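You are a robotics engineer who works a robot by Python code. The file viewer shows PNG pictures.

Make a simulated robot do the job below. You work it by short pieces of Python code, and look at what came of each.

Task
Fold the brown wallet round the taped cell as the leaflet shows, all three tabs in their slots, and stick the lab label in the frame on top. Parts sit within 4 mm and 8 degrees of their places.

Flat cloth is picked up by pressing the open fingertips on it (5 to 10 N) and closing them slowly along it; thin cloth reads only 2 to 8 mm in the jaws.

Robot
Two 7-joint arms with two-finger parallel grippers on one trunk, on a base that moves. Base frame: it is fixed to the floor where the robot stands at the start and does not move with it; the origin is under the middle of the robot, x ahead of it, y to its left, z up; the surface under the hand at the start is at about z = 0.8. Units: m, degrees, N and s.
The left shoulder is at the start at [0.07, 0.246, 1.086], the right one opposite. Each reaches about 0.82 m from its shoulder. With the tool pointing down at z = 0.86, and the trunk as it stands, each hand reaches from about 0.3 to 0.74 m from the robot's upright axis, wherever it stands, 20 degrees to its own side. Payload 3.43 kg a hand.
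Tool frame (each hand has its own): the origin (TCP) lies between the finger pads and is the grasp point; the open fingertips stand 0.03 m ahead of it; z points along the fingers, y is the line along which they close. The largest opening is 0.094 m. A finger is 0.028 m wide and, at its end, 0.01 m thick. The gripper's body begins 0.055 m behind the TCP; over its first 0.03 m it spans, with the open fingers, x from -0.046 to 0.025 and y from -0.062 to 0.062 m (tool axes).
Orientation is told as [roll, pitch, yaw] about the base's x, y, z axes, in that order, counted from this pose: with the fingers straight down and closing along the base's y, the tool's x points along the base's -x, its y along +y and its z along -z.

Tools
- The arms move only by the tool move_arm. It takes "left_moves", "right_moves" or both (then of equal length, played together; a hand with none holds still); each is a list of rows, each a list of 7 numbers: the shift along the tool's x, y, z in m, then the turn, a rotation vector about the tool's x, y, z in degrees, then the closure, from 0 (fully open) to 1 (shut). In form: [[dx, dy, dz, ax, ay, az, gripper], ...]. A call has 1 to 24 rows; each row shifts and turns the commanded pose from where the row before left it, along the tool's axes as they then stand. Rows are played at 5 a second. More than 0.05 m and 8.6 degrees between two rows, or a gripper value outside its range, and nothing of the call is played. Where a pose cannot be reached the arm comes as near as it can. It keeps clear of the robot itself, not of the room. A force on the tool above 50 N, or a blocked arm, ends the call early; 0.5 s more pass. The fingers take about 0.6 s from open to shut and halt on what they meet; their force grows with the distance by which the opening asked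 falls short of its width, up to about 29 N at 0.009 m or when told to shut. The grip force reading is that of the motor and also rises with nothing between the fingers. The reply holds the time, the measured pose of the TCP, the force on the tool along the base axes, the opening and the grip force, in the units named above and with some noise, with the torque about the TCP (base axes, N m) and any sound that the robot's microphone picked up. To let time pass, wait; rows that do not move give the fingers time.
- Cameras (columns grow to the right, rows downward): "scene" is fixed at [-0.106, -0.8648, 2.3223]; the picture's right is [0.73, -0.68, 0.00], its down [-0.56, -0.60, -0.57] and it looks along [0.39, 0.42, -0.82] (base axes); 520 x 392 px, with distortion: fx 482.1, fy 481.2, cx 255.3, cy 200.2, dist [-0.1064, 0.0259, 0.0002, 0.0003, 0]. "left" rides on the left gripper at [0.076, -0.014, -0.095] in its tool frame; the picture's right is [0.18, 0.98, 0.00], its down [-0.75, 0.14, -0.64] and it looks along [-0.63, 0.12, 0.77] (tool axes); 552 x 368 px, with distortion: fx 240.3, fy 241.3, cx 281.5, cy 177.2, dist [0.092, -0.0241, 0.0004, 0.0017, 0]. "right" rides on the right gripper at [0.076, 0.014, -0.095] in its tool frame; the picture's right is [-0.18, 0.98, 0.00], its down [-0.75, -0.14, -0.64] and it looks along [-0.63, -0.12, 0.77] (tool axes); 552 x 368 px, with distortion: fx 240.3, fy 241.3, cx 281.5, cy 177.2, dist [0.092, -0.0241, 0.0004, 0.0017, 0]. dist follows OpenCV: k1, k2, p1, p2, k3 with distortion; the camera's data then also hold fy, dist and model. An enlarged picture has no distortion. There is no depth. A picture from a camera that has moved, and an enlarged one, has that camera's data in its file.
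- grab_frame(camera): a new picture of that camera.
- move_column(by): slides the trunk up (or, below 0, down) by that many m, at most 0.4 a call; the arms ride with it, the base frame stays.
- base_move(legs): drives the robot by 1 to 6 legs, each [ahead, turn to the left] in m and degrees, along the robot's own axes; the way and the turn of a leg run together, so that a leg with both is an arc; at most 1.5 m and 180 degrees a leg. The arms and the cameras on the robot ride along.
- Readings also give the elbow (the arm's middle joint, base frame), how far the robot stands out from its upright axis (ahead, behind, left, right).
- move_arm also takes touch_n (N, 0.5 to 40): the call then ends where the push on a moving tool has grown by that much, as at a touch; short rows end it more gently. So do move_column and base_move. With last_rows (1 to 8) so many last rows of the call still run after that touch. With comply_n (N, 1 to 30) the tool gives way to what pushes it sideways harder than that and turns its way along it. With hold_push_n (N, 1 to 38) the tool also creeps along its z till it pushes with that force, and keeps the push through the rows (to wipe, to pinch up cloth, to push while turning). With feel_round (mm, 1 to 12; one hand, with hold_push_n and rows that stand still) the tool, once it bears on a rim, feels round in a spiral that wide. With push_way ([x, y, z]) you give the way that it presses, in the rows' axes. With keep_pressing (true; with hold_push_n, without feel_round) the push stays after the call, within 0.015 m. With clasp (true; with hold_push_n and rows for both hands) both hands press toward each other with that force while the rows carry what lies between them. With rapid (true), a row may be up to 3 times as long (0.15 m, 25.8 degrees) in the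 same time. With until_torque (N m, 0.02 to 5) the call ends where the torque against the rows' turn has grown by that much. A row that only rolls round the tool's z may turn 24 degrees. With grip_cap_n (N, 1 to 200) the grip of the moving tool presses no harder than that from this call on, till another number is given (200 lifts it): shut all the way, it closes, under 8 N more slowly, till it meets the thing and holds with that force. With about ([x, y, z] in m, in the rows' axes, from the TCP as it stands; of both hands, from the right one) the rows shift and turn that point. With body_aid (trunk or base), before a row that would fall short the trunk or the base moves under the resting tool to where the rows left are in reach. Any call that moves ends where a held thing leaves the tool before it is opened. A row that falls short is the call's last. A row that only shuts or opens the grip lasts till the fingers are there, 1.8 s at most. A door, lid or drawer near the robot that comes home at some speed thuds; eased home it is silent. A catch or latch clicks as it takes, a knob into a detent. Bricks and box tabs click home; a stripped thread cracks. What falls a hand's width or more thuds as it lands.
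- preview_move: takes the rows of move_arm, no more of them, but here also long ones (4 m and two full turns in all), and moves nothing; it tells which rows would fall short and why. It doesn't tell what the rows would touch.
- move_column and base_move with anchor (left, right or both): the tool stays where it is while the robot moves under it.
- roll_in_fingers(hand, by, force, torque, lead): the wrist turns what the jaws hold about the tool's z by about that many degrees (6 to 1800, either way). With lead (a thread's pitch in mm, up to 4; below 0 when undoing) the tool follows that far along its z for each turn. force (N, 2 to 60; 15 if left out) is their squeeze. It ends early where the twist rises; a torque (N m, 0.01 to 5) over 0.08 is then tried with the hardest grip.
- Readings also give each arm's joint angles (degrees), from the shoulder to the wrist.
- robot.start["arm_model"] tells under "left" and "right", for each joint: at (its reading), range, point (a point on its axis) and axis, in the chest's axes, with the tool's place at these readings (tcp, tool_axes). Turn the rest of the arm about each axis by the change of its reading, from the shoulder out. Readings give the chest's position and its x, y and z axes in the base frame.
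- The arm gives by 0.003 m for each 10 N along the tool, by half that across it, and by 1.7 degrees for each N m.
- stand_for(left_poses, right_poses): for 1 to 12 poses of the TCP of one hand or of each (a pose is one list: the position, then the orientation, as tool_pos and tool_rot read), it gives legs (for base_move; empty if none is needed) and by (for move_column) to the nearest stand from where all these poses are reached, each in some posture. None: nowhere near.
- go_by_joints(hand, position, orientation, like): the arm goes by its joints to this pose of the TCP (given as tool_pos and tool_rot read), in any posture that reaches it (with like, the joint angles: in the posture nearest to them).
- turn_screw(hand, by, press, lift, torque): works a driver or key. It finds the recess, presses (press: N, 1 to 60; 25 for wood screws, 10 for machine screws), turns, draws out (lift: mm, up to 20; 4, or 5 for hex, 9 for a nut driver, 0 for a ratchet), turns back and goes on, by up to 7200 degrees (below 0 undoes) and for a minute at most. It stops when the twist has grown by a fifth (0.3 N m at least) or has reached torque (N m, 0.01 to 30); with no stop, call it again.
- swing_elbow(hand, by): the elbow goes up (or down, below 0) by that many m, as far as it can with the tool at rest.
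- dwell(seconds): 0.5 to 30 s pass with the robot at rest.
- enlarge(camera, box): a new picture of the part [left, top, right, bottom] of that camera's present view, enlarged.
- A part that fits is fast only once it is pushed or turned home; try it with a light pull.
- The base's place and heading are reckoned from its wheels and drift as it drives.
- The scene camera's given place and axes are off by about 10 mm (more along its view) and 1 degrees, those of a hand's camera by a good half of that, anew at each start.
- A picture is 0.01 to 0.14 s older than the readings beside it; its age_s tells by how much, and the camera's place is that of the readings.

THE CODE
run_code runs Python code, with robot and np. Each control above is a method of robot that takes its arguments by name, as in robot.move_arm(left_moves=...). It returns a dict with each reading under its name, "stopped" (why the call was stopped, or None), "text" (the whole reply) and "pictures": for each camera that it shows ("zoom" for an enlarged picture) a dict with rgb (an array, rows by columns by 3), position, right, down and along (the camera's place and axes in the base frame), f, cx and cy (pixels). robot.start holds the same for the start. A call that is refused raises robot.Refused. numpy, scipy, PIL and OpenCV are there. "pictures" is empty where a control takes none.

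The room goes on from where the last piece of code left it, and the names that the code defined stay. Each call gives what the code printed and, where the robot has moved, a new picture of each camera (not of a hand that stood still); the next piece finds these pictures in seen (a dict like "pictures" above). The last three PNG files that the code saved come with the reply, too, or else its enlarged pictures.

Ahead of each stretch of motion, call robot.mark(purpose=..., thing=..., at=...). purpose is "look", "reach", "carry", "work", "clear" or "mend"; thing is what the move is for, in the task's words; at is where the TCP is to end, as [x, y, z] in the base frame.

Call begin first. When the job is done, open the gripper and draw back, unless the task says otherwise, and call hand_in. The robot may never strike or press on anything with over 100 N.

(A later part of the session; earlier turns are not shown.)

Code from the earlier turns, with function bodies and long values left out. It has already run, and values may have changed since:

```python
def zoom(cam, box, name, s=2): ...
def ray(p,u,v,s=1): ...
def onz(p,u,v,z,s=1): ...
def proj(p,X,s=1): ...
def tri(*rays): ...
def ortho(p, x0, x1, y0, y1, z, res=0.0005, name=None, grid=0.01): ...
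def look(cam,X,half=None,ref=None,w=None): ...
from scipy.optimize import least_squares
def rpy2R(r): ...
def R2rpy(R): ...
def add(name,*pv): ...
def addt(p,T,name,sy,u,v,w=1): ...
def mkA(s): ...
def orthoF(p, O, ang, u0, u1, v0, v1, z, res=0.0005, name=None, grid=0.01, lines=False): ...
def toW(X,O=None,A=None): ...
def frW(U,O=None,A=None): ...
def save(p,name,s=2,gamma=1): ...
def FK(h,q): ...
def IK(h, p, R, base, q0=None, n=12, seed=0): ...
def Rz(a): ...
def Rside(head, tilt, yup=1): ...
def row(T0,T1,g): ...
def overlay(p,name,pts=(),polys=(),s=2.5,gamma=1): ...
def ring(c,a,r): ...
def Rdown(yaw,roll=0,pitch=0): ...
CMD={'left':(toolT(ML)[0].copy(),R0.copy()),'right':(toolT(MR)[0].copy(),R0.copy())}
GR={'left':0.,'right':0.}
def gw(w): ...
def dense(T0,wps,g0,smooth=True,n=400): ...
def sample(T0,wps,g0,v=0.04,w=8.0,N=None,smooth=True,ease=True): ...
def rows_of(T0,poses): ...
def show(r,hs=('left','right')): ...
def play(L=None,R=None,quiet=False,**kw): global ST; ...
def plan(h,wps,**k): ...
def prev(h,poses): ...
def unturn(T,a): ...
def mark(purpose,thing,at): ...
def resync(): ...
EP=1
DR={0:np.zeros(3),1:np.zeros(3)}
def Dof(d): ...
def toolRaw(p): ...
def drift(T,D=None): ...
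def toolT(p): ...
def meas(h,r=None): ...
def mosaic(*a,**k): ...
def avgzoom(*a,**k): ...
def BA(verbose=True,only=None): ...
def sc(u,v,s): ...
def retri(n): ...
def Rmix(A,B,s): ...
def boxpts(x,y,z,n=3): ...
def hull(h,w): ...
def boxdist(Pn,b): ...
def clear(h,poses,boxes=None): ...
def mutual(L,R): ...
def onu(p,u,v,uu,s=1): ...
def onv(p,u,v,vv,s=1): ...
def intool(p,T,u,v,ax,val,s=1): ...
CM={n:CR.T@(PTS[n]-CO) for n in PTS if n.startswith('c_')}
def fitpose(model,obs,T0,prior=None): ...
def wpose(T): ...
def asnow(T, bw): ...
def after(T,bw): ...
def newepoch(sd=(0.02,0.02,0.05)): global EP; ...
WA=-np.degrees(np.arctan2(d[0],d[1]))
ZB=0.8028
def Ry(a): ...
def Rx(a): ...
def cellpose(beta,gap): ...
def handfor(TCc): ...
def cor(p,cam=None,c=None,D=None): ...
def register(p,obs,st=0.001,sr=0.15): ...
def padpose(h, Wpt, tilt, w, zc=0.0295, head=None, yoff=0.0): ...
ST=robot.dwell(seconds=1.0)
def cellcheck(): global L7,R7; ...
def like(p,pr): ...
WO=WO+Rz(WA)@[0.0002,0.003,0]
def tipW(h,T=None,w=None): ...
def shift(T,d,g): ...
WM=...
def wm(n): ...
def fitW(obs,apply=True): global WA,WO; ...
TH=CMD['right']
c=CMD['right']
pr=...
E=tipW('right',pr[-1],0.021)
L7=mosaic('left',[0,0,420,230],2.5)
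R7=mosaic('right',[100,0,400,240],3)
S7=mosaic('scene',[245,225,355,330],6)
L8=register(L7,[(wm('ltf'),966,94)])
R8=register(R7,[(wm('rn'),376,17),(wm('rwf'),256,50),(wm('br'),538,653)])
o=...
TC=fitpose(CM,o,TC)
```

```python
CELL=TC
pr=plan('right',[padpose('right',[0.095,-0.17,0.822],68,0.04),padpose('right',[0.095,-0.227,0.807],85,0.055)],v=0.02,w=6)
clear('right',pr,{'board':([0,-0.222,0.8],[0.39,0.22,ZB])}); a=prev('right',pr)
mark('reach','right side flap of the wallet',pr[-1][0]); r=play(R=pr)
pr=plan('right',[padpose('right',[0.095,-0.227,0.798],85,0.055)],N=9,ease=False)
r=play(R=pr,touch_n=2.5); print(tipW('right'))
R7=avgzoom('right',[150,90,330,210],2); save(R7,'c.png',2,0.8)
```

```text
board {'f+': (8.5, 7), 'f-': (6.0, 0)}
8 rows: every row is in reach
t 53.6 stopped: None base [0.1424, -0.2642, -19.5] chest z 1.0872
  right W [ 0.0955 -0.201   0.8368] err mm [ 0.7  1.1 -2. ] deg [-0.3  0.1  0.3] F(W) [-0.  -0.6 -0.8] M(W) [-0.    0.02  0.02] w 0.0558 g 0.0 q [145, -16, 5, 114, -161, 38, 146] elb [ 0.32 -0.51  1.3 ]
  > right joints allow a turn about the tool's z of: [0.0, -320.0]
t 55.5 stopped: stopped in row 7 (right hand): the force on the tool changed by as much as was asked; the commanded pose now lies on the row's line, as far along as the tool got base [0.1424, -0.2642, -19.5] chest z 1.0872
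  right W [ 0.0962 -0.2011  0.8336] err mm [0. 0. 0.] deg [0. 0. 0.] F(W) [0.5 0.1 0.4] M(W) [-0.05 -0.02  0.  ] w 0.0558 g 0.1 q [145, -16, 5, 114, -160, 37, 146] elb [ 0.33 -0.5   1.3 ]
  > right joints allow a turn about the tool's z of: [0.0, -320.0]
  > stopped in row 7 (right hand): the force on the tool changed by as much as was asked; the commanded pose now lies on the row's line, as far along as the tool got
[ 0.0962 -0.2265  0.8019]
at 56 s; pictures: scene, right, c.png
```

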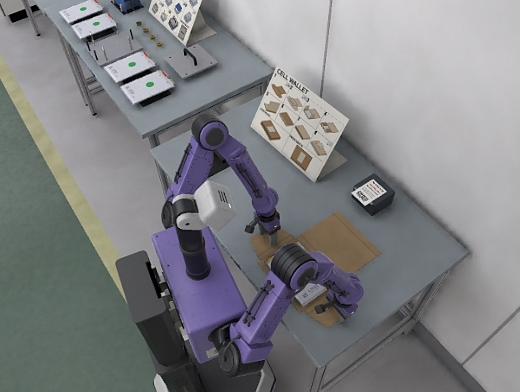

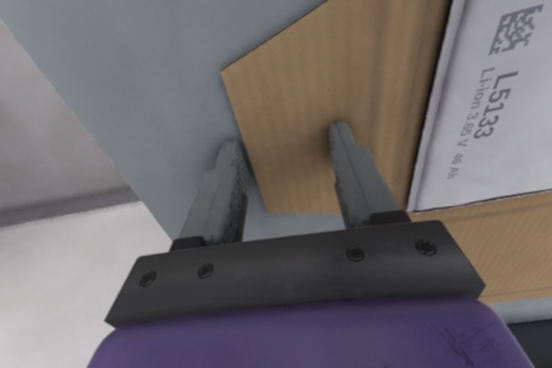

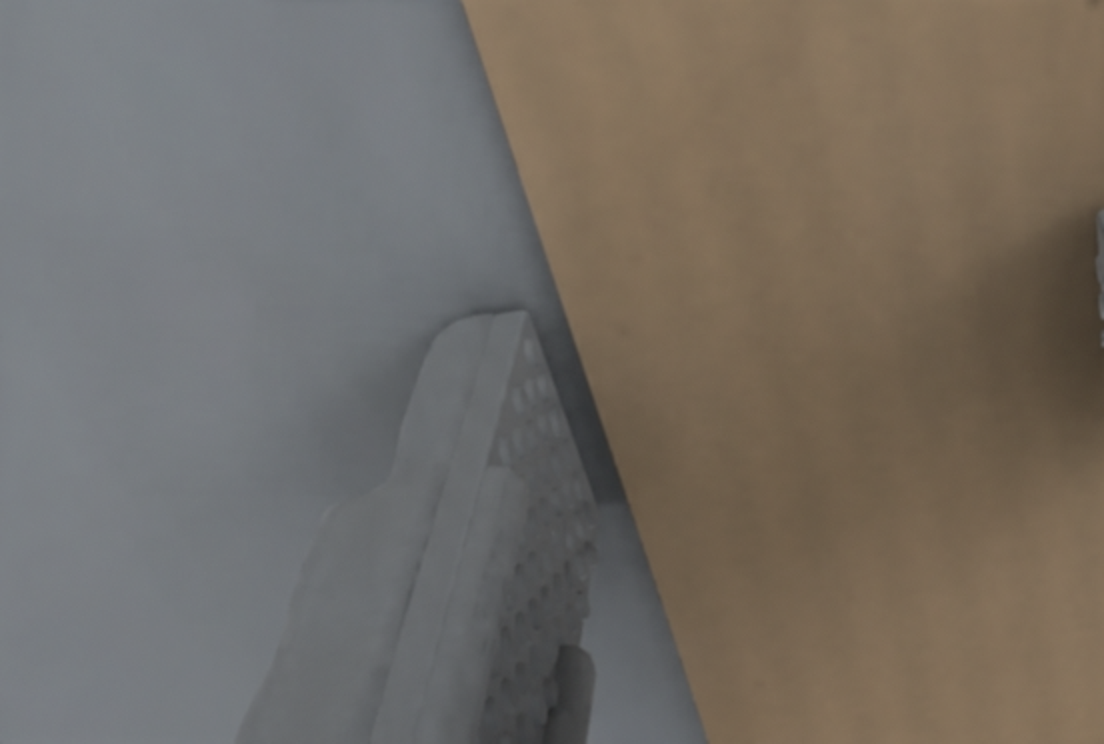

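```python
q=cor(R7);T=toolT(R7)
tp=tipW('right',T); print('tip by picture',tp, toW(onz(q,527,311,tp[2],2)),toW(onz(q,594,500,tp[2],2)))
for uv in ((463,0),(567,320),(708,743)): print(toW(onz(q,*uv,tp[2]+0.0012,2)))
tp=tipW('right',CMD['right'],0.055)
ps=[padpose('right',[0.096,-0.1205-0.098*np.cos(np.radians(a)),0.802+0.098*np.sin(np.radians(a))],t,0.055) for a,t in ((0,85),(15,80),(30,65),(45,60),(70,75),(90,90))]+[padpose('right',[0.096,-0.07,0.86],95,0.055),padpose('right',[0.096,-0.06,0.825],90,0.055)]
a=prev('right',plan('right',ps))
```

```text
tip by picture [ 0.0961 -0.224   0.8008] [ 0.0827 -0.2251  0.8008] [ 0.1074 -0.225   0.8008]
[ 0.0511 -0.2211  0.802 ]
[ 0.084  -0.2212  0.802 ]
[ 0.1473 -0.2211  0.802 ]
12 rows: right hand would fall short: row 8, 9, 10 (row 8: the arm would meet the robot's body; short by 0.02 m and 8.0 degrees; another posture of the arm reaches the last pose; with body_aid the robot looks for a place from which the rows are in reach)
at 56 s; pictures: scene
```

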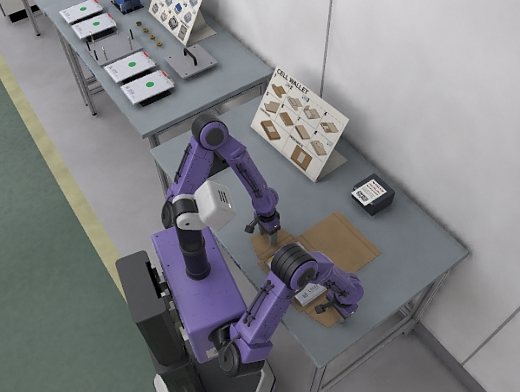

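```python
def arcR(a,t,r=0.098,w=0.055): return padpose('right',[0.096,-0.1205-r*np.cos(np.radians(a)),0.802+r*np.sin(np.radians(a))],t,w)
for nm,ps in {'lean':[arcR(0,85),arcR(15,80),arcR(30,65),arcR(45,60,0.085),arcR(70,65,0.075),arcR(90,70,0.07),padpose('right',[0.096,-0.08,0.855],70,0.055),padpose('right',[0.096,-0.065,0.825],75,0.055)],
 'upright':[arcR(0,85),arcR(15,80),arcR(30,65),arcR(45,60,0.085),arcR(70,75,0.075),arcR(90,85,0.07),padpose('right',[0.096,-0.08,0.855],85,0.055),padpose('right',[0.096,-0.065,0.825],90,0.055)]}.items():
    print(nm); a=prev('right',plan('right',ps,v=0.012,w=5))
```

```text
lean
23 rows: right hand would fall short: row 21 (row 21: the arm would meet the robot's body; short by 0.01 m and 2.0 degrees; another posture of the arm reaches the last pose; with body_aid the robot looks for a place from which the rows are in reach)
upright
24 rows: right hand would fall short: row 15, 16, 17, 20, 21, 22, 23 (row 15: the arm would meet the robot's body; short by 0.012 m and 4.0 degrees; another posture of the arm reaches the last pose; with body_aid the robot looks for a place from which the rows are in reach)
at 56 s; pictures: scene
```

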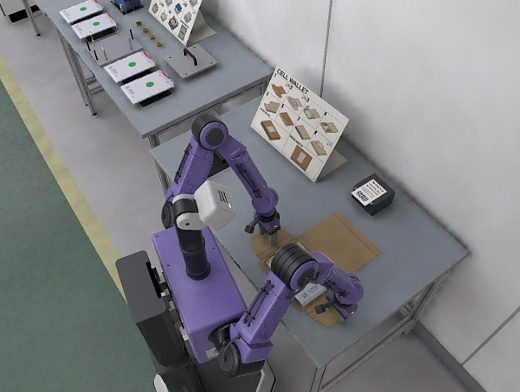

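```python
T=toolT(R7); c=CMD['right']
off=np.array([0.0961,-0.2250,0.8012])-tipW('right',c,0.055)
CMD['right']=(c[0]+Rz(WA)@off,Rside(WA+90,85,1))
def liftpath(h,seq,w=0.055,u=0.096):
    s=-1 if h=='right' else 1
    return [padpose(h,[u,s*(0.1415+(0.0797-e)*np.cos(np.radians(a))),0.8012+(0.0797-e)*np.sin(np.radians(a))],t,w) for a,e,t in seq]
seq=[(0,-0.0022,85),(0,-0.0005,85),(0,0.0007,85),(0.3,0.0013,85),(1.5,0.0016,84.5),(3.5,0.0018,83.5),(6,0.002,82),(9,0.0021,80),(13,0.0022,77),(17,0.0022,74),(21,0.0022,71),(25,0.002,68),(28,0.0018,66),(30,0.0017,65)]
pr=liftpath('right',seq)
mark('work','right side flap of the wallet',pr[-1][0]); r=play(R=pr)
R7=mosaic('right',[100,0,450,250],2.5); save(R7,'c.png',1.2,0.8)
```

```text
t 59.0 stopped: None base [0.1424, -0.2642, -19.5] chest z 1.0883
  right W [ 0.0956 -0.197   0.8794] err mm [-0.4 -0.3  0.8] deg [-0.5  0.1  0.3] F(W) [0.2 0.1 0.3] M(W) [-0.01  0.01  0.03] w 0.0558 g 0.1 q [147, -7, -1, 114, -150, 55, 122] elb [ 0.31 -0.55  1.31]
  > right joints allow a turn about the tool's z of: [30.0, -300.0]
at 59 s; pictures: scene, right, c.png
```

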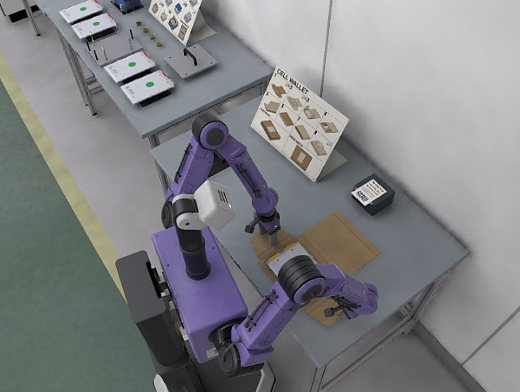

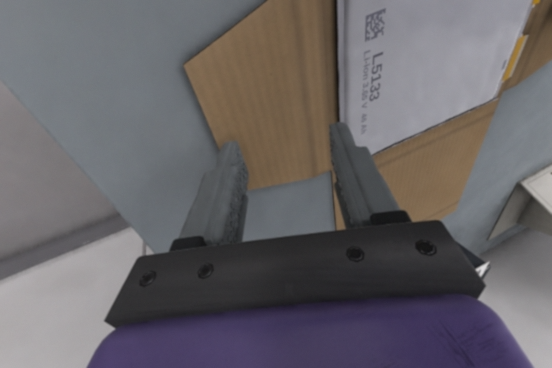

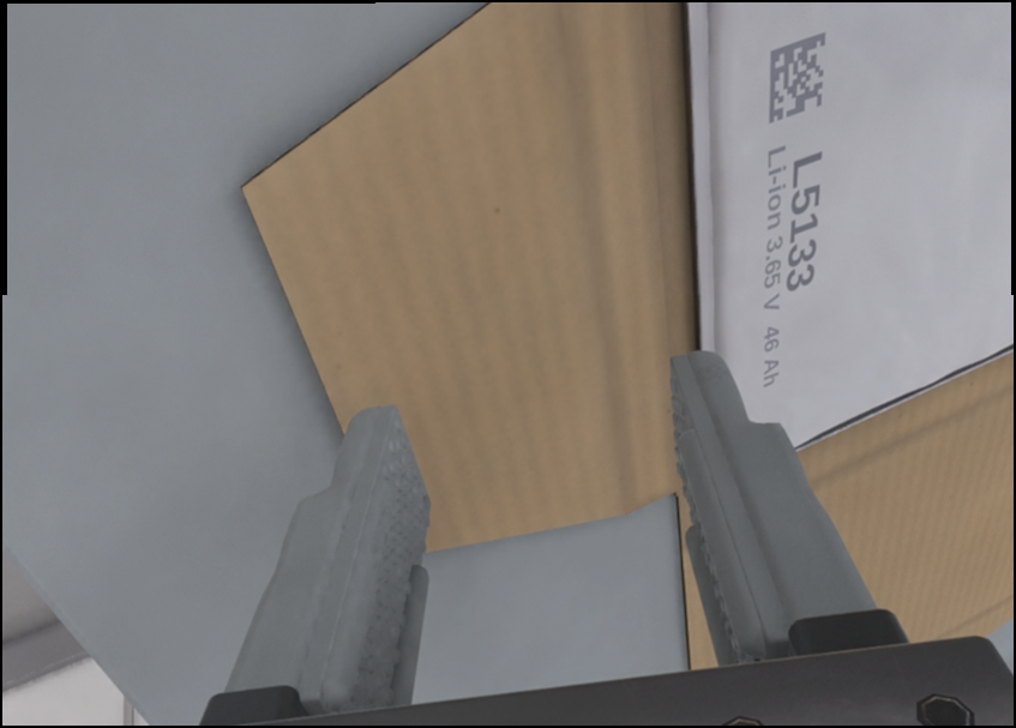

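```python
S8=mosaic('scene',[245,225,355,330],6); save(S8,'a.png',1.5)
L9=mosaic('left',[0,0,420,230],2.5); save(L9,'b.png',1)
R7['w']=0.7
R8=register(R7,[(wm('br'),*sc(677,493,1.2)),(CELL[0]+CELL[1]@CM['c_qr'],*sc(770,49,1.2))])
print(onu(R8,242,187,0.0414,1.2))
```

```text
reg [0.4 1.1 0.3] [ 0.08 -0.03 -0.  ] [ 0.1 -0.4  0.3  0.3]
[ 0.0414 -0.2211  0.8066]
at 59 s; pictures: a.png, b.png
```

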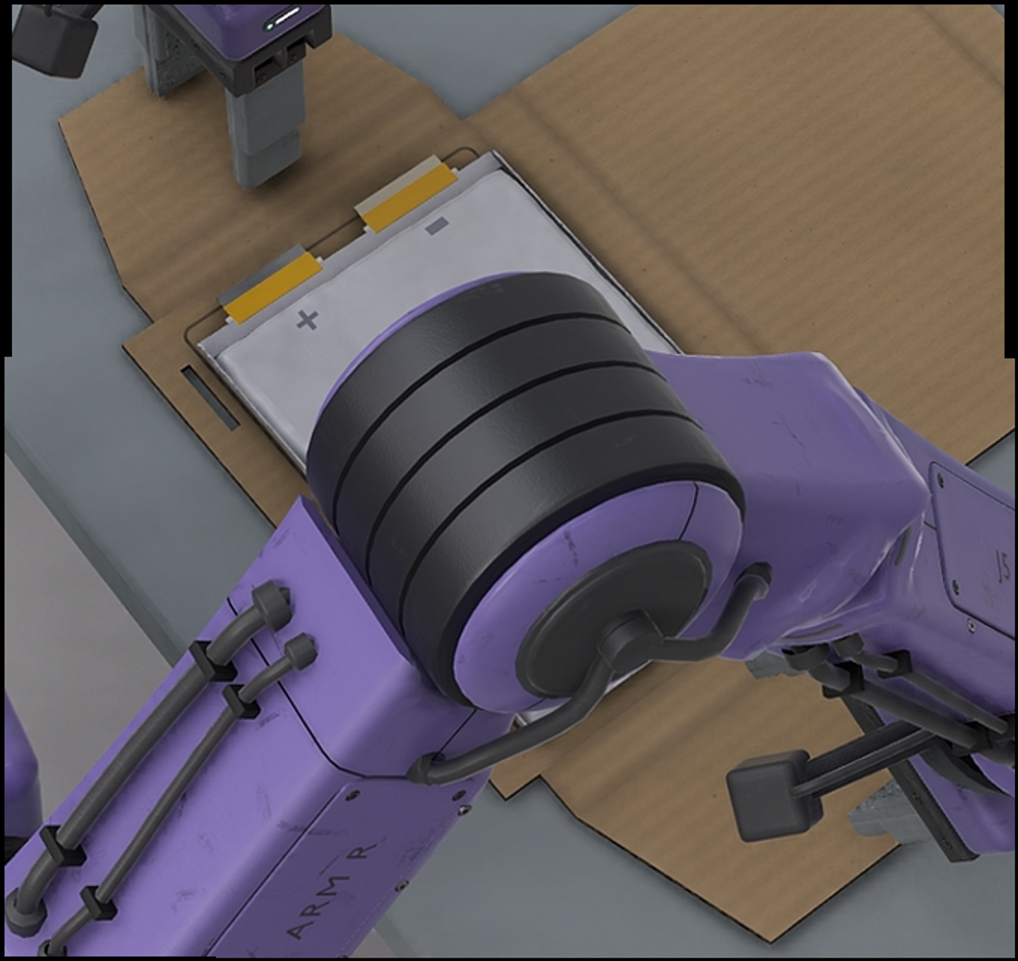

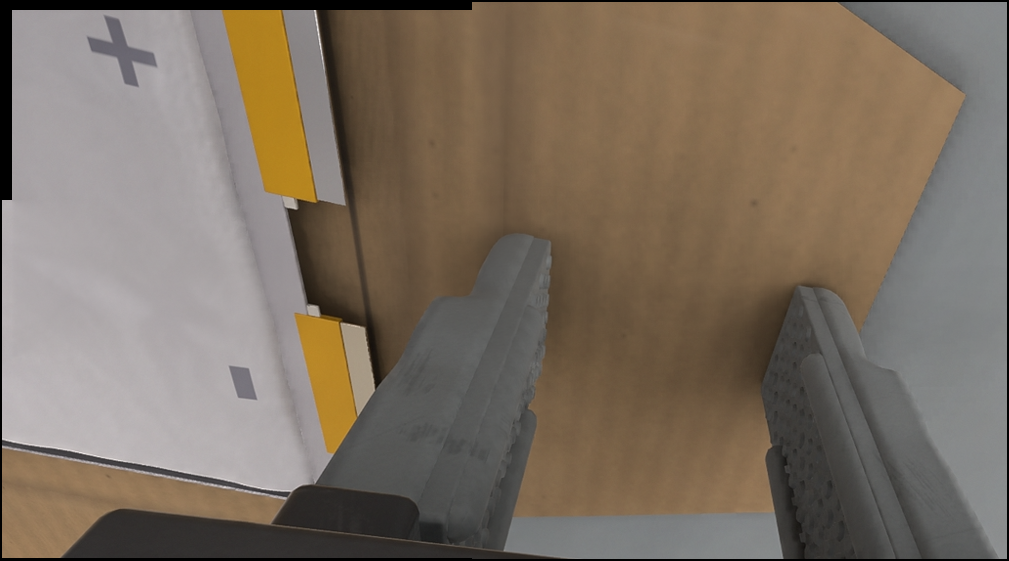

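```python
Wd=0.085;TL=87.5
pr=plan('right',[padpose('right',[0.096,-0.2245,0.815],82,Wd),padpose('right',[0.096,-0.2255,0.8025],TL,Wd)],v=0.012,w=5)
pr+=[padpose('right',[0.096,-0.2250,z],TL,Wd) for z in (0.8012,0.8004,0.8002,0.8002)]
a=prev('right',pr)
if 'every row' in a['text']:
    mark('mend','right side flap of the wallet',pr[-1][0]); r=play(R=pr); print(tipW('right'))
    Ra=avgzoom('right',[160,115,270,205],1); save(Ra,'a.png',1.5,0.8)
    pr=[padpose('right',[0.096,v,0.8002],TL,Wd) for v in (-0.2235,-0.222,-0.2205,-0.2195,-0.219,-0.219,-0.219,-0.219)]
    r=play(R=pr); print(tipW('right'))
    Rb=avgzoom('right',[160,115,270,205],1); save(Rb,'b.png',1.5,0.8)
```

```text
10 rows: right hand would fall short: row 5, 6 (row 5: the arm would meet the robot's body; short by 0.006 m and 2.0 degrees; another posture of the arm reaches the last pose; with body_aid the robot looks for a place from which the rows are in reach)
at 59 s; pictures: scene
```

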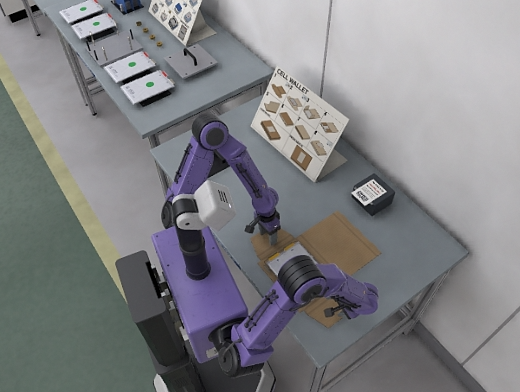

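```python
def basenow():
    cp=np.array(ST['chest position']); Rd,td=Dof(DR[EP]); cp=Rd@cp+td
    return (cp[0],cp[1],ST['robot x, y, heading'][2]+np.degrees(DR[EP][2]),cp[2])
def FKw(h,q):
    b=basenow(); p,R,pts=FK(h,q); Rb=Rz(b[2]); o=np.array([b[0],b[1],b[3]]); return Rb@p+o,Rb@R,[Rb@x+o for x in pts]
def torep(T):
    Rd,td=Dof(DR[EP]); return [float(x) for x in Rd.T@(T[0]-td)],[float(x) for x in R2rpy(Rd.T@T[1])]
Tg=padpose('right',[0.096,-0.2255,0.815],TL,0.055)
sol=IK('right',Tg[0],Tg[1],basenow(),q0=[140,22,15,112,-25,-40,36],n=1); print(sol)
qa=np.array(ST['right_joint angles']);qb=sol[0][1]
pp=[FKw('right',qa+(qb-qa)*s)[:2]+(GR['right'],) for s in np.linspace(0,1,11)]
for p in pp: print(toW(p[0]))
clear('right',pp)
```

```text
[(np.float64(0.0002), array([133.,  25.,  31., 114., -43., -53.,  56.]), array([ 0.28, -0.36,  0.17]))]
[ 0.0957 -0.1982  0.8804]
[ 0.1253 -0.1849  0.8747]
[ 0.1515 -0.1784  0.8718]
[ 0.1721 -0.1786  0.8697]
[ 0.1854 -0.1839  0.8667]
[ 0.1903 -0.1923  0.862 ]
[ 0.1861 -0.2011  0.8557]
[ 0.1731 -0.2078  0.8489]
[ 0.1526 -0.2105  0.8432]
[ 0.1263 -0.2084  0.8409]
[ 0.0964 -0.2017  0.8439]
table {'f+': (9.7, 9), 'f-': (8.4, 9)}
disp {}
leaflet {}
at 59 s; pictures: none, as the robot has not moved
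```

```python
def gojoints(h,T,like):
    global ST
    p,o=torep(T); ST=robot.go_by_joints(hand=h,position=p,orientation=o,like=[float(x) for x in like]); CMD[h]=(T[0].copy(),T[1].copy()); show(ST,(h,))
Tg=padpose('right',[0.096,-0.2255,0.827],TL,0.07)
mark('mend','right side flap of the wallet',padpose('right',[0.096,-0.225,0.8002],TL,Wd)[0])
gojoints('right',Tg,qb)
pr=plan('right',[padpose('right',[0.096,-0.2255,0.812],TL,Wd),padpose('right',[0.096,-0.2255,0.8025],TL,Wd)],v=0.008,w=5)
pr+=[padpose('right',[0.096,-0.2255,z],TL,Wd) for z in (0.8014,0.8008,0.8006,0.8006,0.8006)]
a=prev('right',pr)
if 'every row' in a['text'] and not ST['stopped']:
    r=play(R=pr); print(tipW('right'))
    Ra=avgzoom('right',[160,115,270,205],1); save(Ra,'a.png',1.5,0.8)
```

```text
t 61.7 stopped: None base [0.1424, -0.2642, -19.5] chest z 1.0874
  right W [ 0.0966 -0.1918  0.8584] err mm [ 0.6 -0.1  0.4] deg [-0.  -0.2  0.2] F(W) [-0.5  0.1 -0.6] M(W) [-0.    0.01  0.04] w 0.0558 g 0.0 q [135, 26, 33, 115, -42, -55, 57] elb [ 0.29 -0.69  1.26]
10 rows: every row is in reach
t 63.8 stopped: None base [0.1424, -0.2642, -19.5] chest z 1.0873
  right W [ 0.0967 -0.1837  0.8324] err mm [0.8 0.5 0.5] deg [-0.  -0.1  0.2] F(W) [ 0.6  0.2 -0.3] M(W) [ 0.   -0.02 -0.02] w 0.0847 g 0.1 q [131, 23, 33, 114, -46, -51, 59] elb [ 0.3  -0.69  1.25]
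  > right joints allow a turn about the tool's z of: [170.0, -250.0]
[ 0.0969 -0.2247  0.8011]
at 64 s; pictures: scene, right, a.png
```

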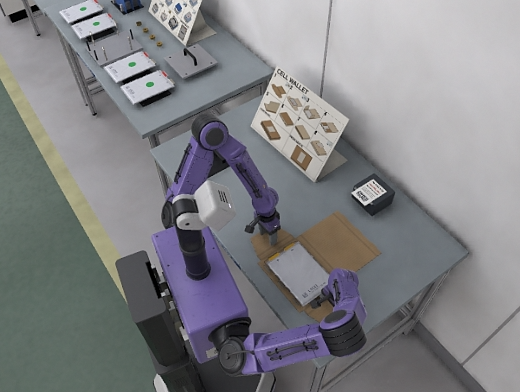

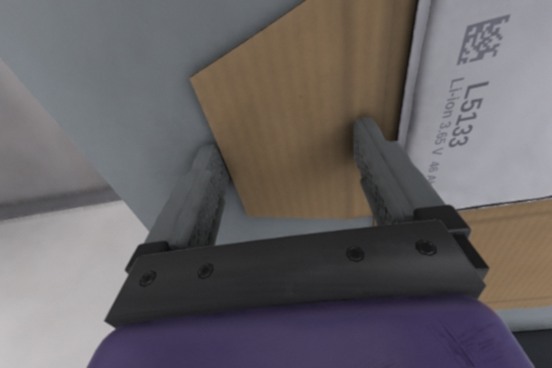

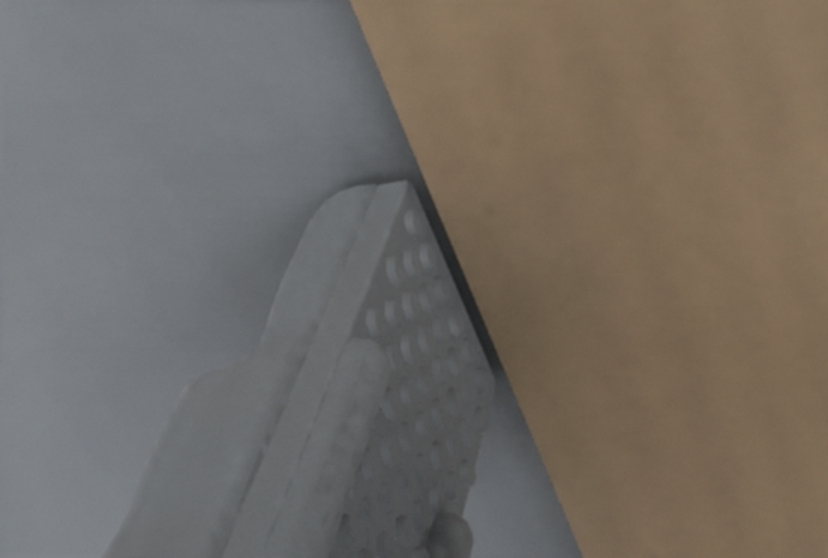

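```python
pr=[padpose('right',[0.096,v,z],TL,Wd) for v,z in ((-0.2255,0.7999),(-0.2245,0.7997),(-0.223,0.7997),(-0.2215,0.7997),(-0.2205,0.7997),(-0.2205,0.7997),(-0.2205,0.7997),(-0.2205,0.7997))]
mark('work','right side flap of the wallet',pr[-1][0])
r=play(R=pr); print(tipW('right'))
Rb=avgzoom('right',[160,115,270,205],1); save(Rb,'b.png',1.5,0.8); show(r,('left',))
```

```text
t 65.5 stopped: None base [0.1424, -0.2642, -19.5] chest z 1.0873
  right W [ 0.0963 -0.1813  0.8321] err mm [ 0.1 -2.   1.1] deg [-0.7  0.1  0.2] F(W) [ 1.1 -6.3  3.2] M(W) [-0.3   0.04  0.02] w 0.0858 g 2.9 q [131, 22, 33, 114, -46, -51, 60] elb [ 0.3  -0.68  1.25]
  > right joints allow a turn about the tool's z of: [170.0, -250.0]
[ 0.0964 -0.2232  0.8013]
t 65.5 stopped: None base [0.1424, -0.2642, -19.5] chest z 1.0873
  left W [0.0934 0.1796 0.8359] err mm [-0.2 -0.4  1.5] deg [ 0.3 -0.1  0.2] F(W) [ 0.5  1.3 -0.5] M(W) [ 0.05 -0.03 -0.01] w 0.05 g 0.1 q [152, 18, 8, 135, -37, -26, 58] elb [ 0.47 -0.02  1.32]
  > right joints allow a turn about the tool's z of: [170.0, -250.0]
at 66 s; pictures: scene, b.png
```

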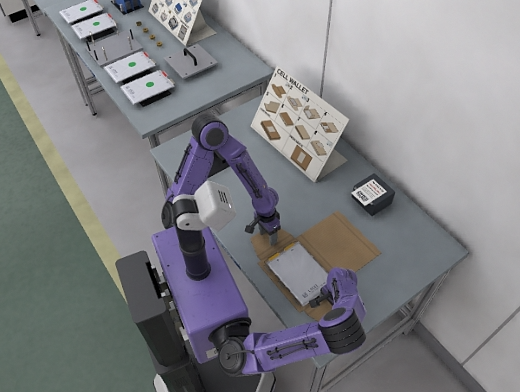

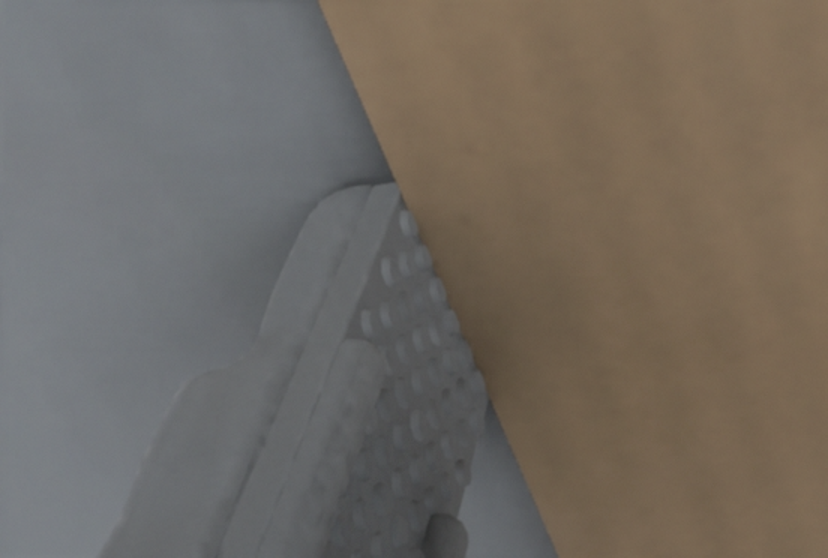

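```python
def lp(hh,t=TL,k=0.08,w=Wd): return padpose('right',[0.096,-0.2205+(0.08-np.sqrt(0.08**2-hh**2))+min(k*hh,0.001),0.7997+hh],t,w)
pr=[lp(x) for x in (0.001,0.0025,0.005,0.008,0.011,0.013,0.013,0.013)]
r=play(R=pr); print(tipW('right'))
Rb=avgzoom('right',[160,115,270,205],1); save(Rb,'b.png',1.5,0.8)
```

```text
t 67.2 stopped: None base [0.1424, -0.2642, -19.5] chest z 1.0873
  right W [ 0.0963 -0.1782  0.8447] err mm [ 0.2 -1.   0.7] deg [-0.2  0.1  0.1] F(W) [-1.5 -3.   0.9] M(W) [-0.11  0.03 -0.02] w 0.0856 g 1.7 q [132, 23, 34, 114, -43, -53, 59] elb [ 0.3  -0.68  1.25]
  > right joints allow a turn about the tool's z of: [170.0, -260.0]
[ 0.0963 -0.2198  0.8135]
at 67 s; pictures: scene, right, b.png
```

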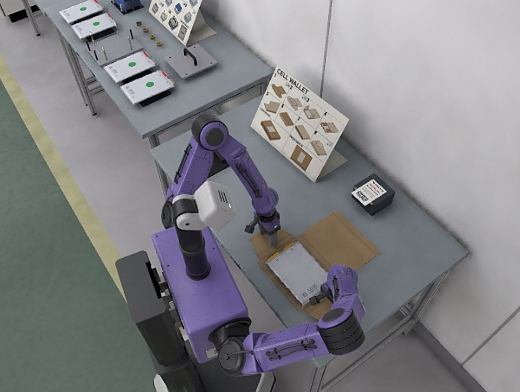

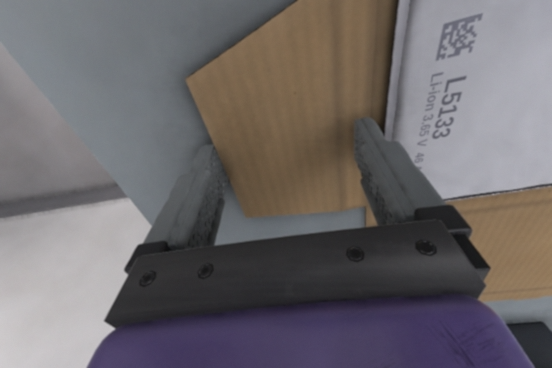

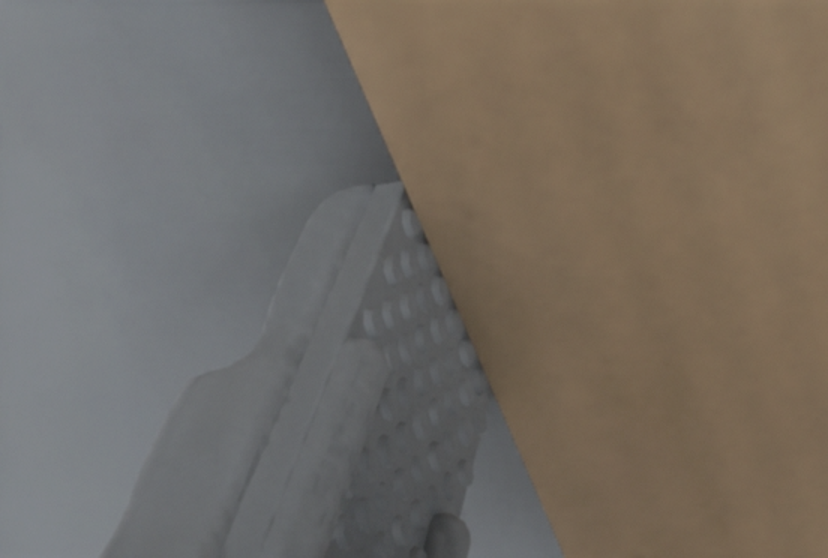

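```python
def lp2(hh,t,e): return padpose('right',[0.096,-0.2205+(0.08-np.sqrt(0.08**2-hh**2))+e,0.7997+hh],t,Wd)
pr=[lp2(*x) for x in ((0.015,86.5,0.0012),(0.019,84,0.0016),(0.024,80,0.002),(0.029,75,0.0026),(0.033,70,0.0032),(0.036,66,0.004),(0.037,64,0.0046))]
r=play(R=pr); print(tipW('right'))
R7=mosaic('right',[100,0,450,250],2.5); save(R7,'c.png',1.2,0.8)
S8=mosaic('scene',[270,255,356,330],6); save(S8,'a.png',2)
```

```text
t 69.0 stopped: None base [0.1424, -0.2642, -19.5] chest z 1.0878
  right W [ 0.0959 -0.1815  0.8822] err mm [-0.1  0.1  0.4] deg [-0.   0.   0.1] F(W) [-0.5 -0.1 -0.1] M(W) [0.01 0.02 0.02] w 0.0851 g 0.2 q [128, 46, 40, 114, -32, -56, 40] elb [ 0.24 -0.76  1.2 ]
  > right joints allow a turn about the tool's z of: [200.0, -240.0]
[ 0.096  -0.2068  0.837 ]
at 69 s; pictures: scene, right, c.png, a.png
```

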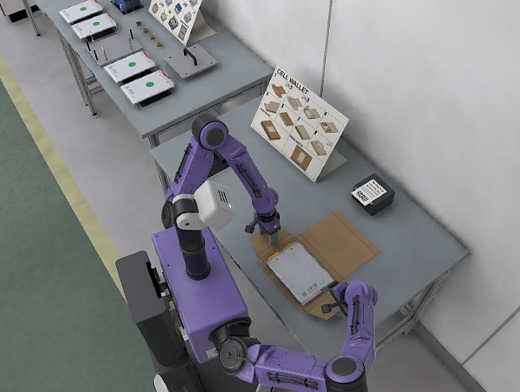

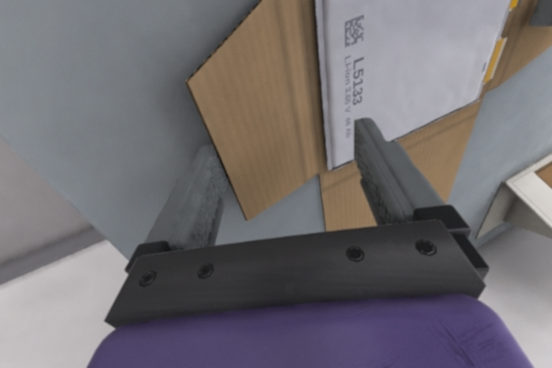

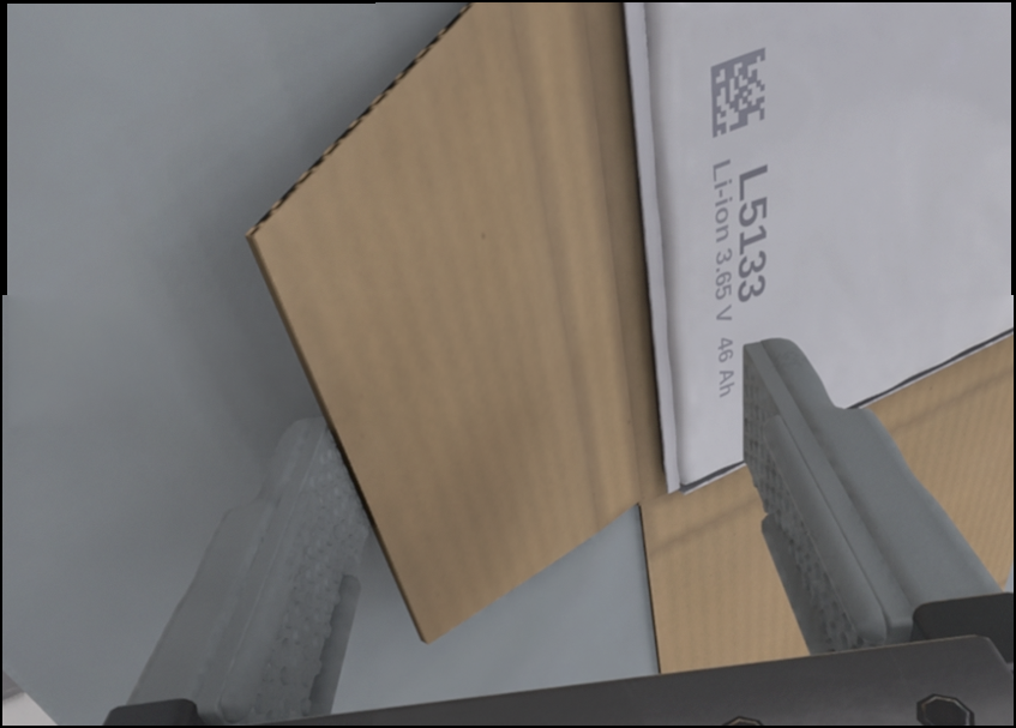

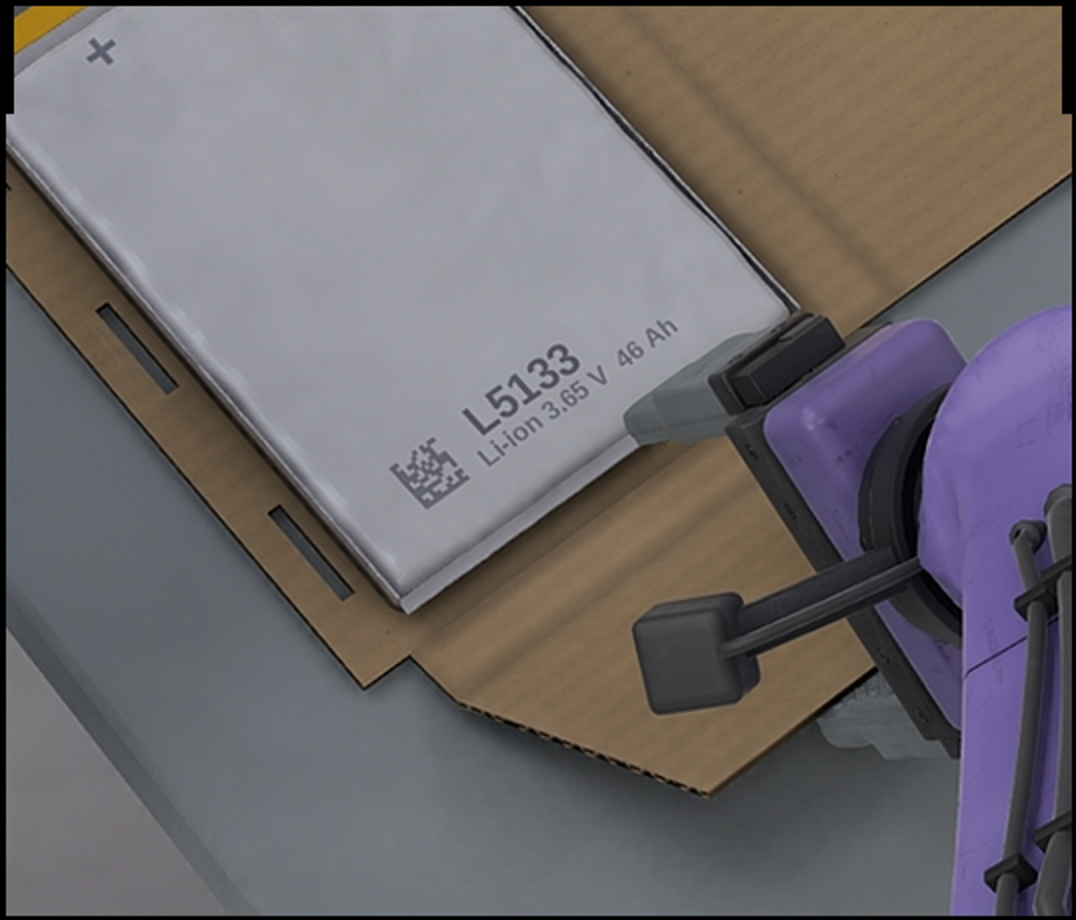

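```python
fitW([(S8,n,*sc(u,v,2)) for n,u,v in (('fr',364,687),('rn',410,657),('s3o',354,591),('s3i',281,505),('s2l',108,303))])
def flapang(wf,tf,s):
    a=np.degrees(np.arctan2(wf[2]-0.8018,s*wf[1]-0.1205)); b=np.degrees(np.arctan2(tf[2]-wf[2],s*(tf[1]-wf[1])))%360
    print('wall',wf,round(a,1),'len',round(np.hypot(wf[2]-0.8018,s*wf[1]-0.1205),4),'flap',tf,round(b,1),'len',round(np.hypot(tf[2]-wf[2],tf[1]-wf[1]),4))
flapang(onu(cor(S8),459,702,0.0163,2),onu(cor(S8),708,795,0.0414,2),-1)
pr=plan('right',[padpose('right',[0.096,-0.185,0.841],64,Wd),padpose('right',[0.096,-0.155,0.848],72,Wd),padpose('right',[0.096,-0.122,0.852],80,Wd)],v=0.012,w=4)
a=prev('right',pr)
if 'every row' in a['text']:
    mark('work','right side flap of the wallet',pr[-1][0]); r=play(R=pr)
    R7=mosaic('right',[100,0,450,250],2.5); save(R7,'c.png',1.2,0.8)
    S8=mosaic('scene',[270,255,356,330],6); save(S8,'a.png',2)
```

```text
wallet moved [0.4 5.  0. ] -0.15 res [-0.  -0.2 -0.2 -1.1  0.1  0.6 -0.2  0.3  0.3  0.2]
wall [ 0.0163 -0.1414  0.8093] 19.9 len 0.0222 flap [ 0.0414 -0.2118  0.8437] 26.0 len 0.0784
11 rows: every row is in reach
t 71.6 stopped: None base [0.1424, -0.2642, -19.5] chest z 1.0871
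  right W [ 0.0969 -0.0833  0.8887] err mm [1.2 1.8 0.3] deg [-0.2  0.3  0.2] F(W) [-0.  -0.5  0.5] M(W) [-0.03 -0.02  0.01] w 0.0851 g 0.0 q [133, 16, 44, 112, -32, -53, 62] elb [ 0.31 -0.65  1.27]
  > right joints allow a turn about the tool's z of: [160.0, -270.0]
at 72 s; pictures: scene, right, c.png, a.png
```

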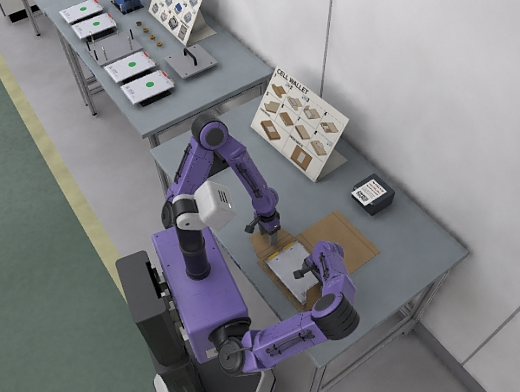

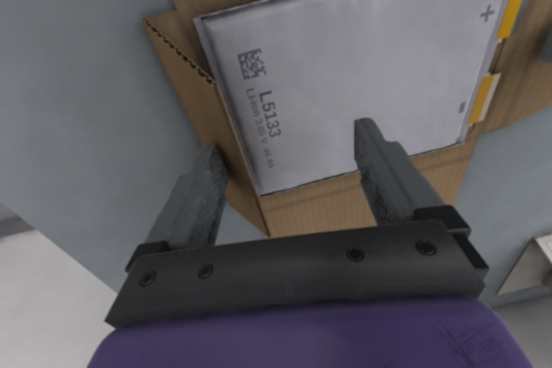

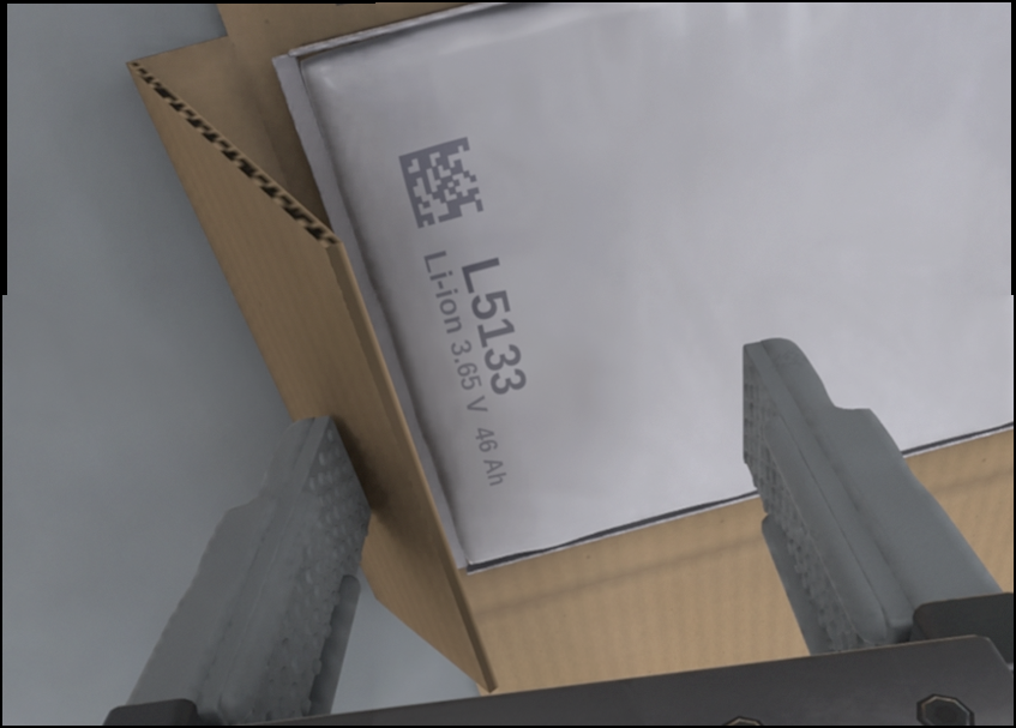

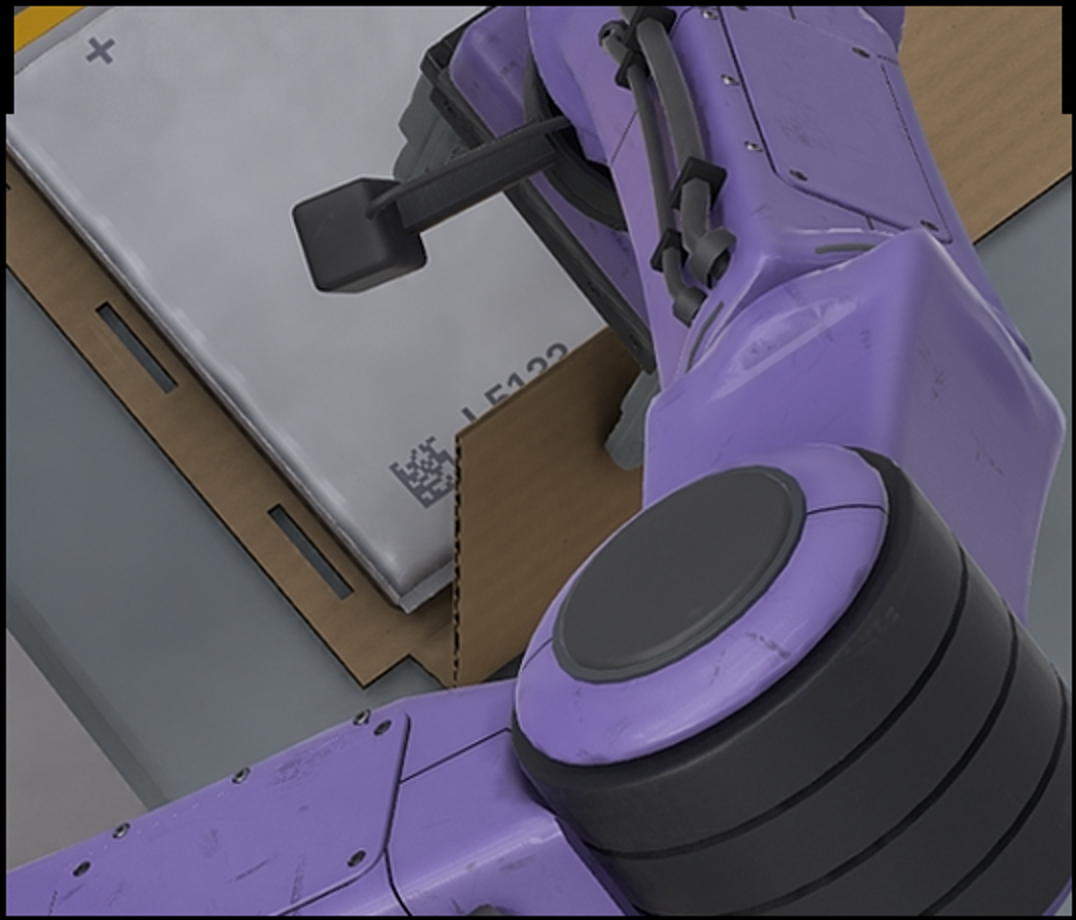

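```python
CELLW=np.array([0.0964,-0.0082,0.8091])
def cm(n): return frW(CELLW+Rz(89.83)@CM[n])
R7['w']=0.7
R8=register(R7,[(wm('rn'),*sc(229,36,1.2)),(cm('c_qr'),*sc(399,155,1.2)),(cm('c_nl'),*sc(273,58,1.2))])
flapang(onu(R8,133,63,0.0163,1.2),onu(R8,335,243,0.0414,1.2),-1); print(tipW('right'))
```

```text
reg [-1.7 -0.4  0.3] [-0.02  0.07 -0.03] [-0.9 -0.1 -0.1  1.4  0.9 -1.4]
wall [ 0.0163 -0.1354  0.8238] 55.9 len 0.0266 flap [ 0.0414 -0.1034  0.8799] 119.7 len 0.0646
[ 0.0969 -0.1202  0.8524]
at 72 s; pictures: none, as the robot has not moved
```

```python
ZH=0.8017
def flappts(s,a,b):
    a=np.radians(a);b=np.radians(b)
    w=np.array([0.1205+0.021*np.cos(a),ZH+0.021*np.sin(a)]); t=w+0.0797*np.array([np.cos(b),np.sin(b)])
    return {'wf':[0.0163,s*w[0],w[1]],'wb':[0.1747,s*w[0],w[1]],'tf':[0.0414,s*t[0],t[1]],'tb':[0.1492,s*t[0],t[1]]}
def fitflap(s,obs,x0=(50,110)):
    f=lambda x:np.concatenate([(proj(cor(p),frW(flappts(s,*x)[n]),sc_)[0]-[u,v])/sc_ for p,n,u,v,sc_ in obs])
    r=least_squares(f,x0,loss='soft_l1'); print('wall, flap angle',r.x.round(1),'res',r.fun.round(1),{k:np.round(v,4) for k,v in flappts(s,*r.x).items() if k[1]=='f'}); return r.x
fitflap(-1,[(R8,'wf',133,63,1.2),(R8,'tf',335,243,1.2),(R8,'tb',491,690,1.2),(R8,'wb',376,594,1.2),(S8,'tf',458,435,2)])
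```

```text
wall, flap angle [ 22.4 117.3] res [-3.2 -1.5 -0.3  1.1  1.2 -1.   0.3  4.3 -0.1  1.7] {'wf': array([ 0.0163, -0.1399,  0.8097]), 'tf': array([ 0.0414, -0.1034,  0.8806])}
at 72 s; pictures: none, as the robot has not moved
```

```python
def onflap(s,a,b,d,u=0.096):
    a=np.radians(a);b=np.radians(b)
    p=np.array([0.1205+0.021*np.cos(a),ZH+0.021*np.sin(a)])+d*np.array([np.cos(b),np.sin(b)])+0.0012*np.array([np.sin(b),-np.cos(b)])
    return [u,s*p[0],p[1]]
pr=plan('right',[padpose('right',onflap(-1,40,122,0.052),80,Wd),padpose('right',onflap(-1,58,130,0.056),80,Wd)],v=0.007,w=4)
r=play(R=pr); print(tipW('right'))
R7=mosaic('right',[50,0,450,250],2.2); save(R7,'c.png',1.2,0.8)
```

```text
t 73.2 stopped: None base [0.1424, -0.2642, -19.5] chest z 1.0874
  right W [ 0.0955 -0.0584  0.8992] err mm [-0.3  1.5 -0.4] deg [-0.1  0.2  0.1] F(W) [-0.3 -0.7  0.6] M(W) [-0.02  0.01  0.  ] w 0.0851 g 0.5 q [133, 14, 47, 111, -30, -54, 65] elb [ 0.32 -0.64  1.27]
  > right joints allow a turn about the tool's z of: [150.0, -300.0]
[ 0.0955 -0.0952  0.8628]
at 73 s; pictures: scene, right, c.png
```

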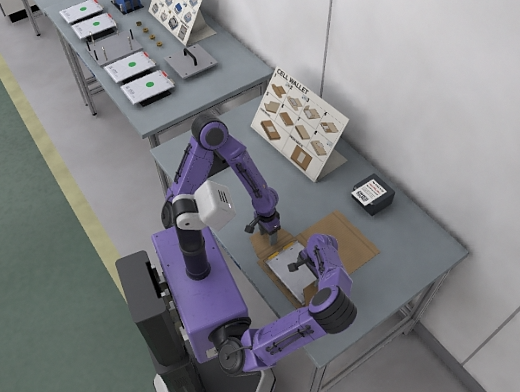

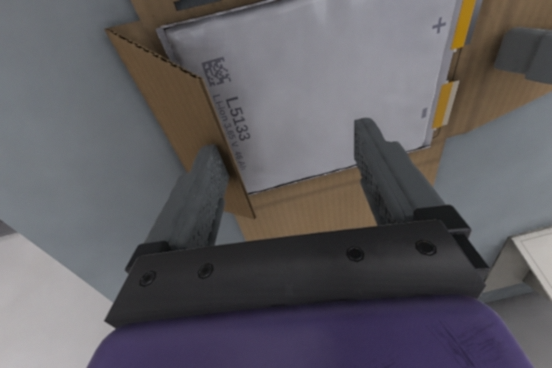

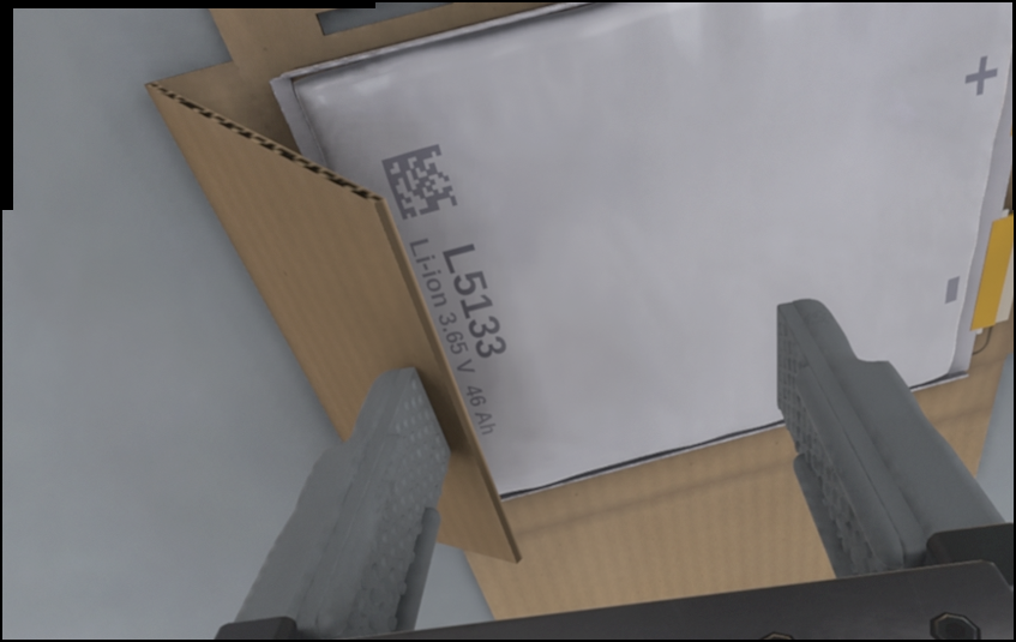

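```python
R7['w']=0.7
R8=register(R7,[(wm('rn'),*sc(234,62,1.2)),(cm('c_qr'),*sc(383,159,1.2)),(cm('c_nl'),*sc(270,80,1.2)),(cm('c_plus'),*sc(982,76,1.2)),(wm('s3o'),*sc(325,36,1.2))])
fitflap(-1,[(R8,'wf',151,85,1.2),(R8,'tf',380,200,1.2),(R8,'tb',519,561,1.2)])
```

```text
reg [-0.1  0.7  0.6] [ 0.09 -0.01 -0.2 ] [-0.4 -0.5 -0.3  1.2  1.1 -1.3  0.3  0.9 -0.1 -0. ]
wall, flap angle [ 36.9 239.7] res [   0.6   -1.3    1.   -75.4  -37.5 -159. ] {'wf': array([ 0.0163, -0.1373,  0.8143]), 'tf': array([ 0.0414, -0.0971,  0.7455])}
at 73 s; pictures: none, as the robot has not moved
```

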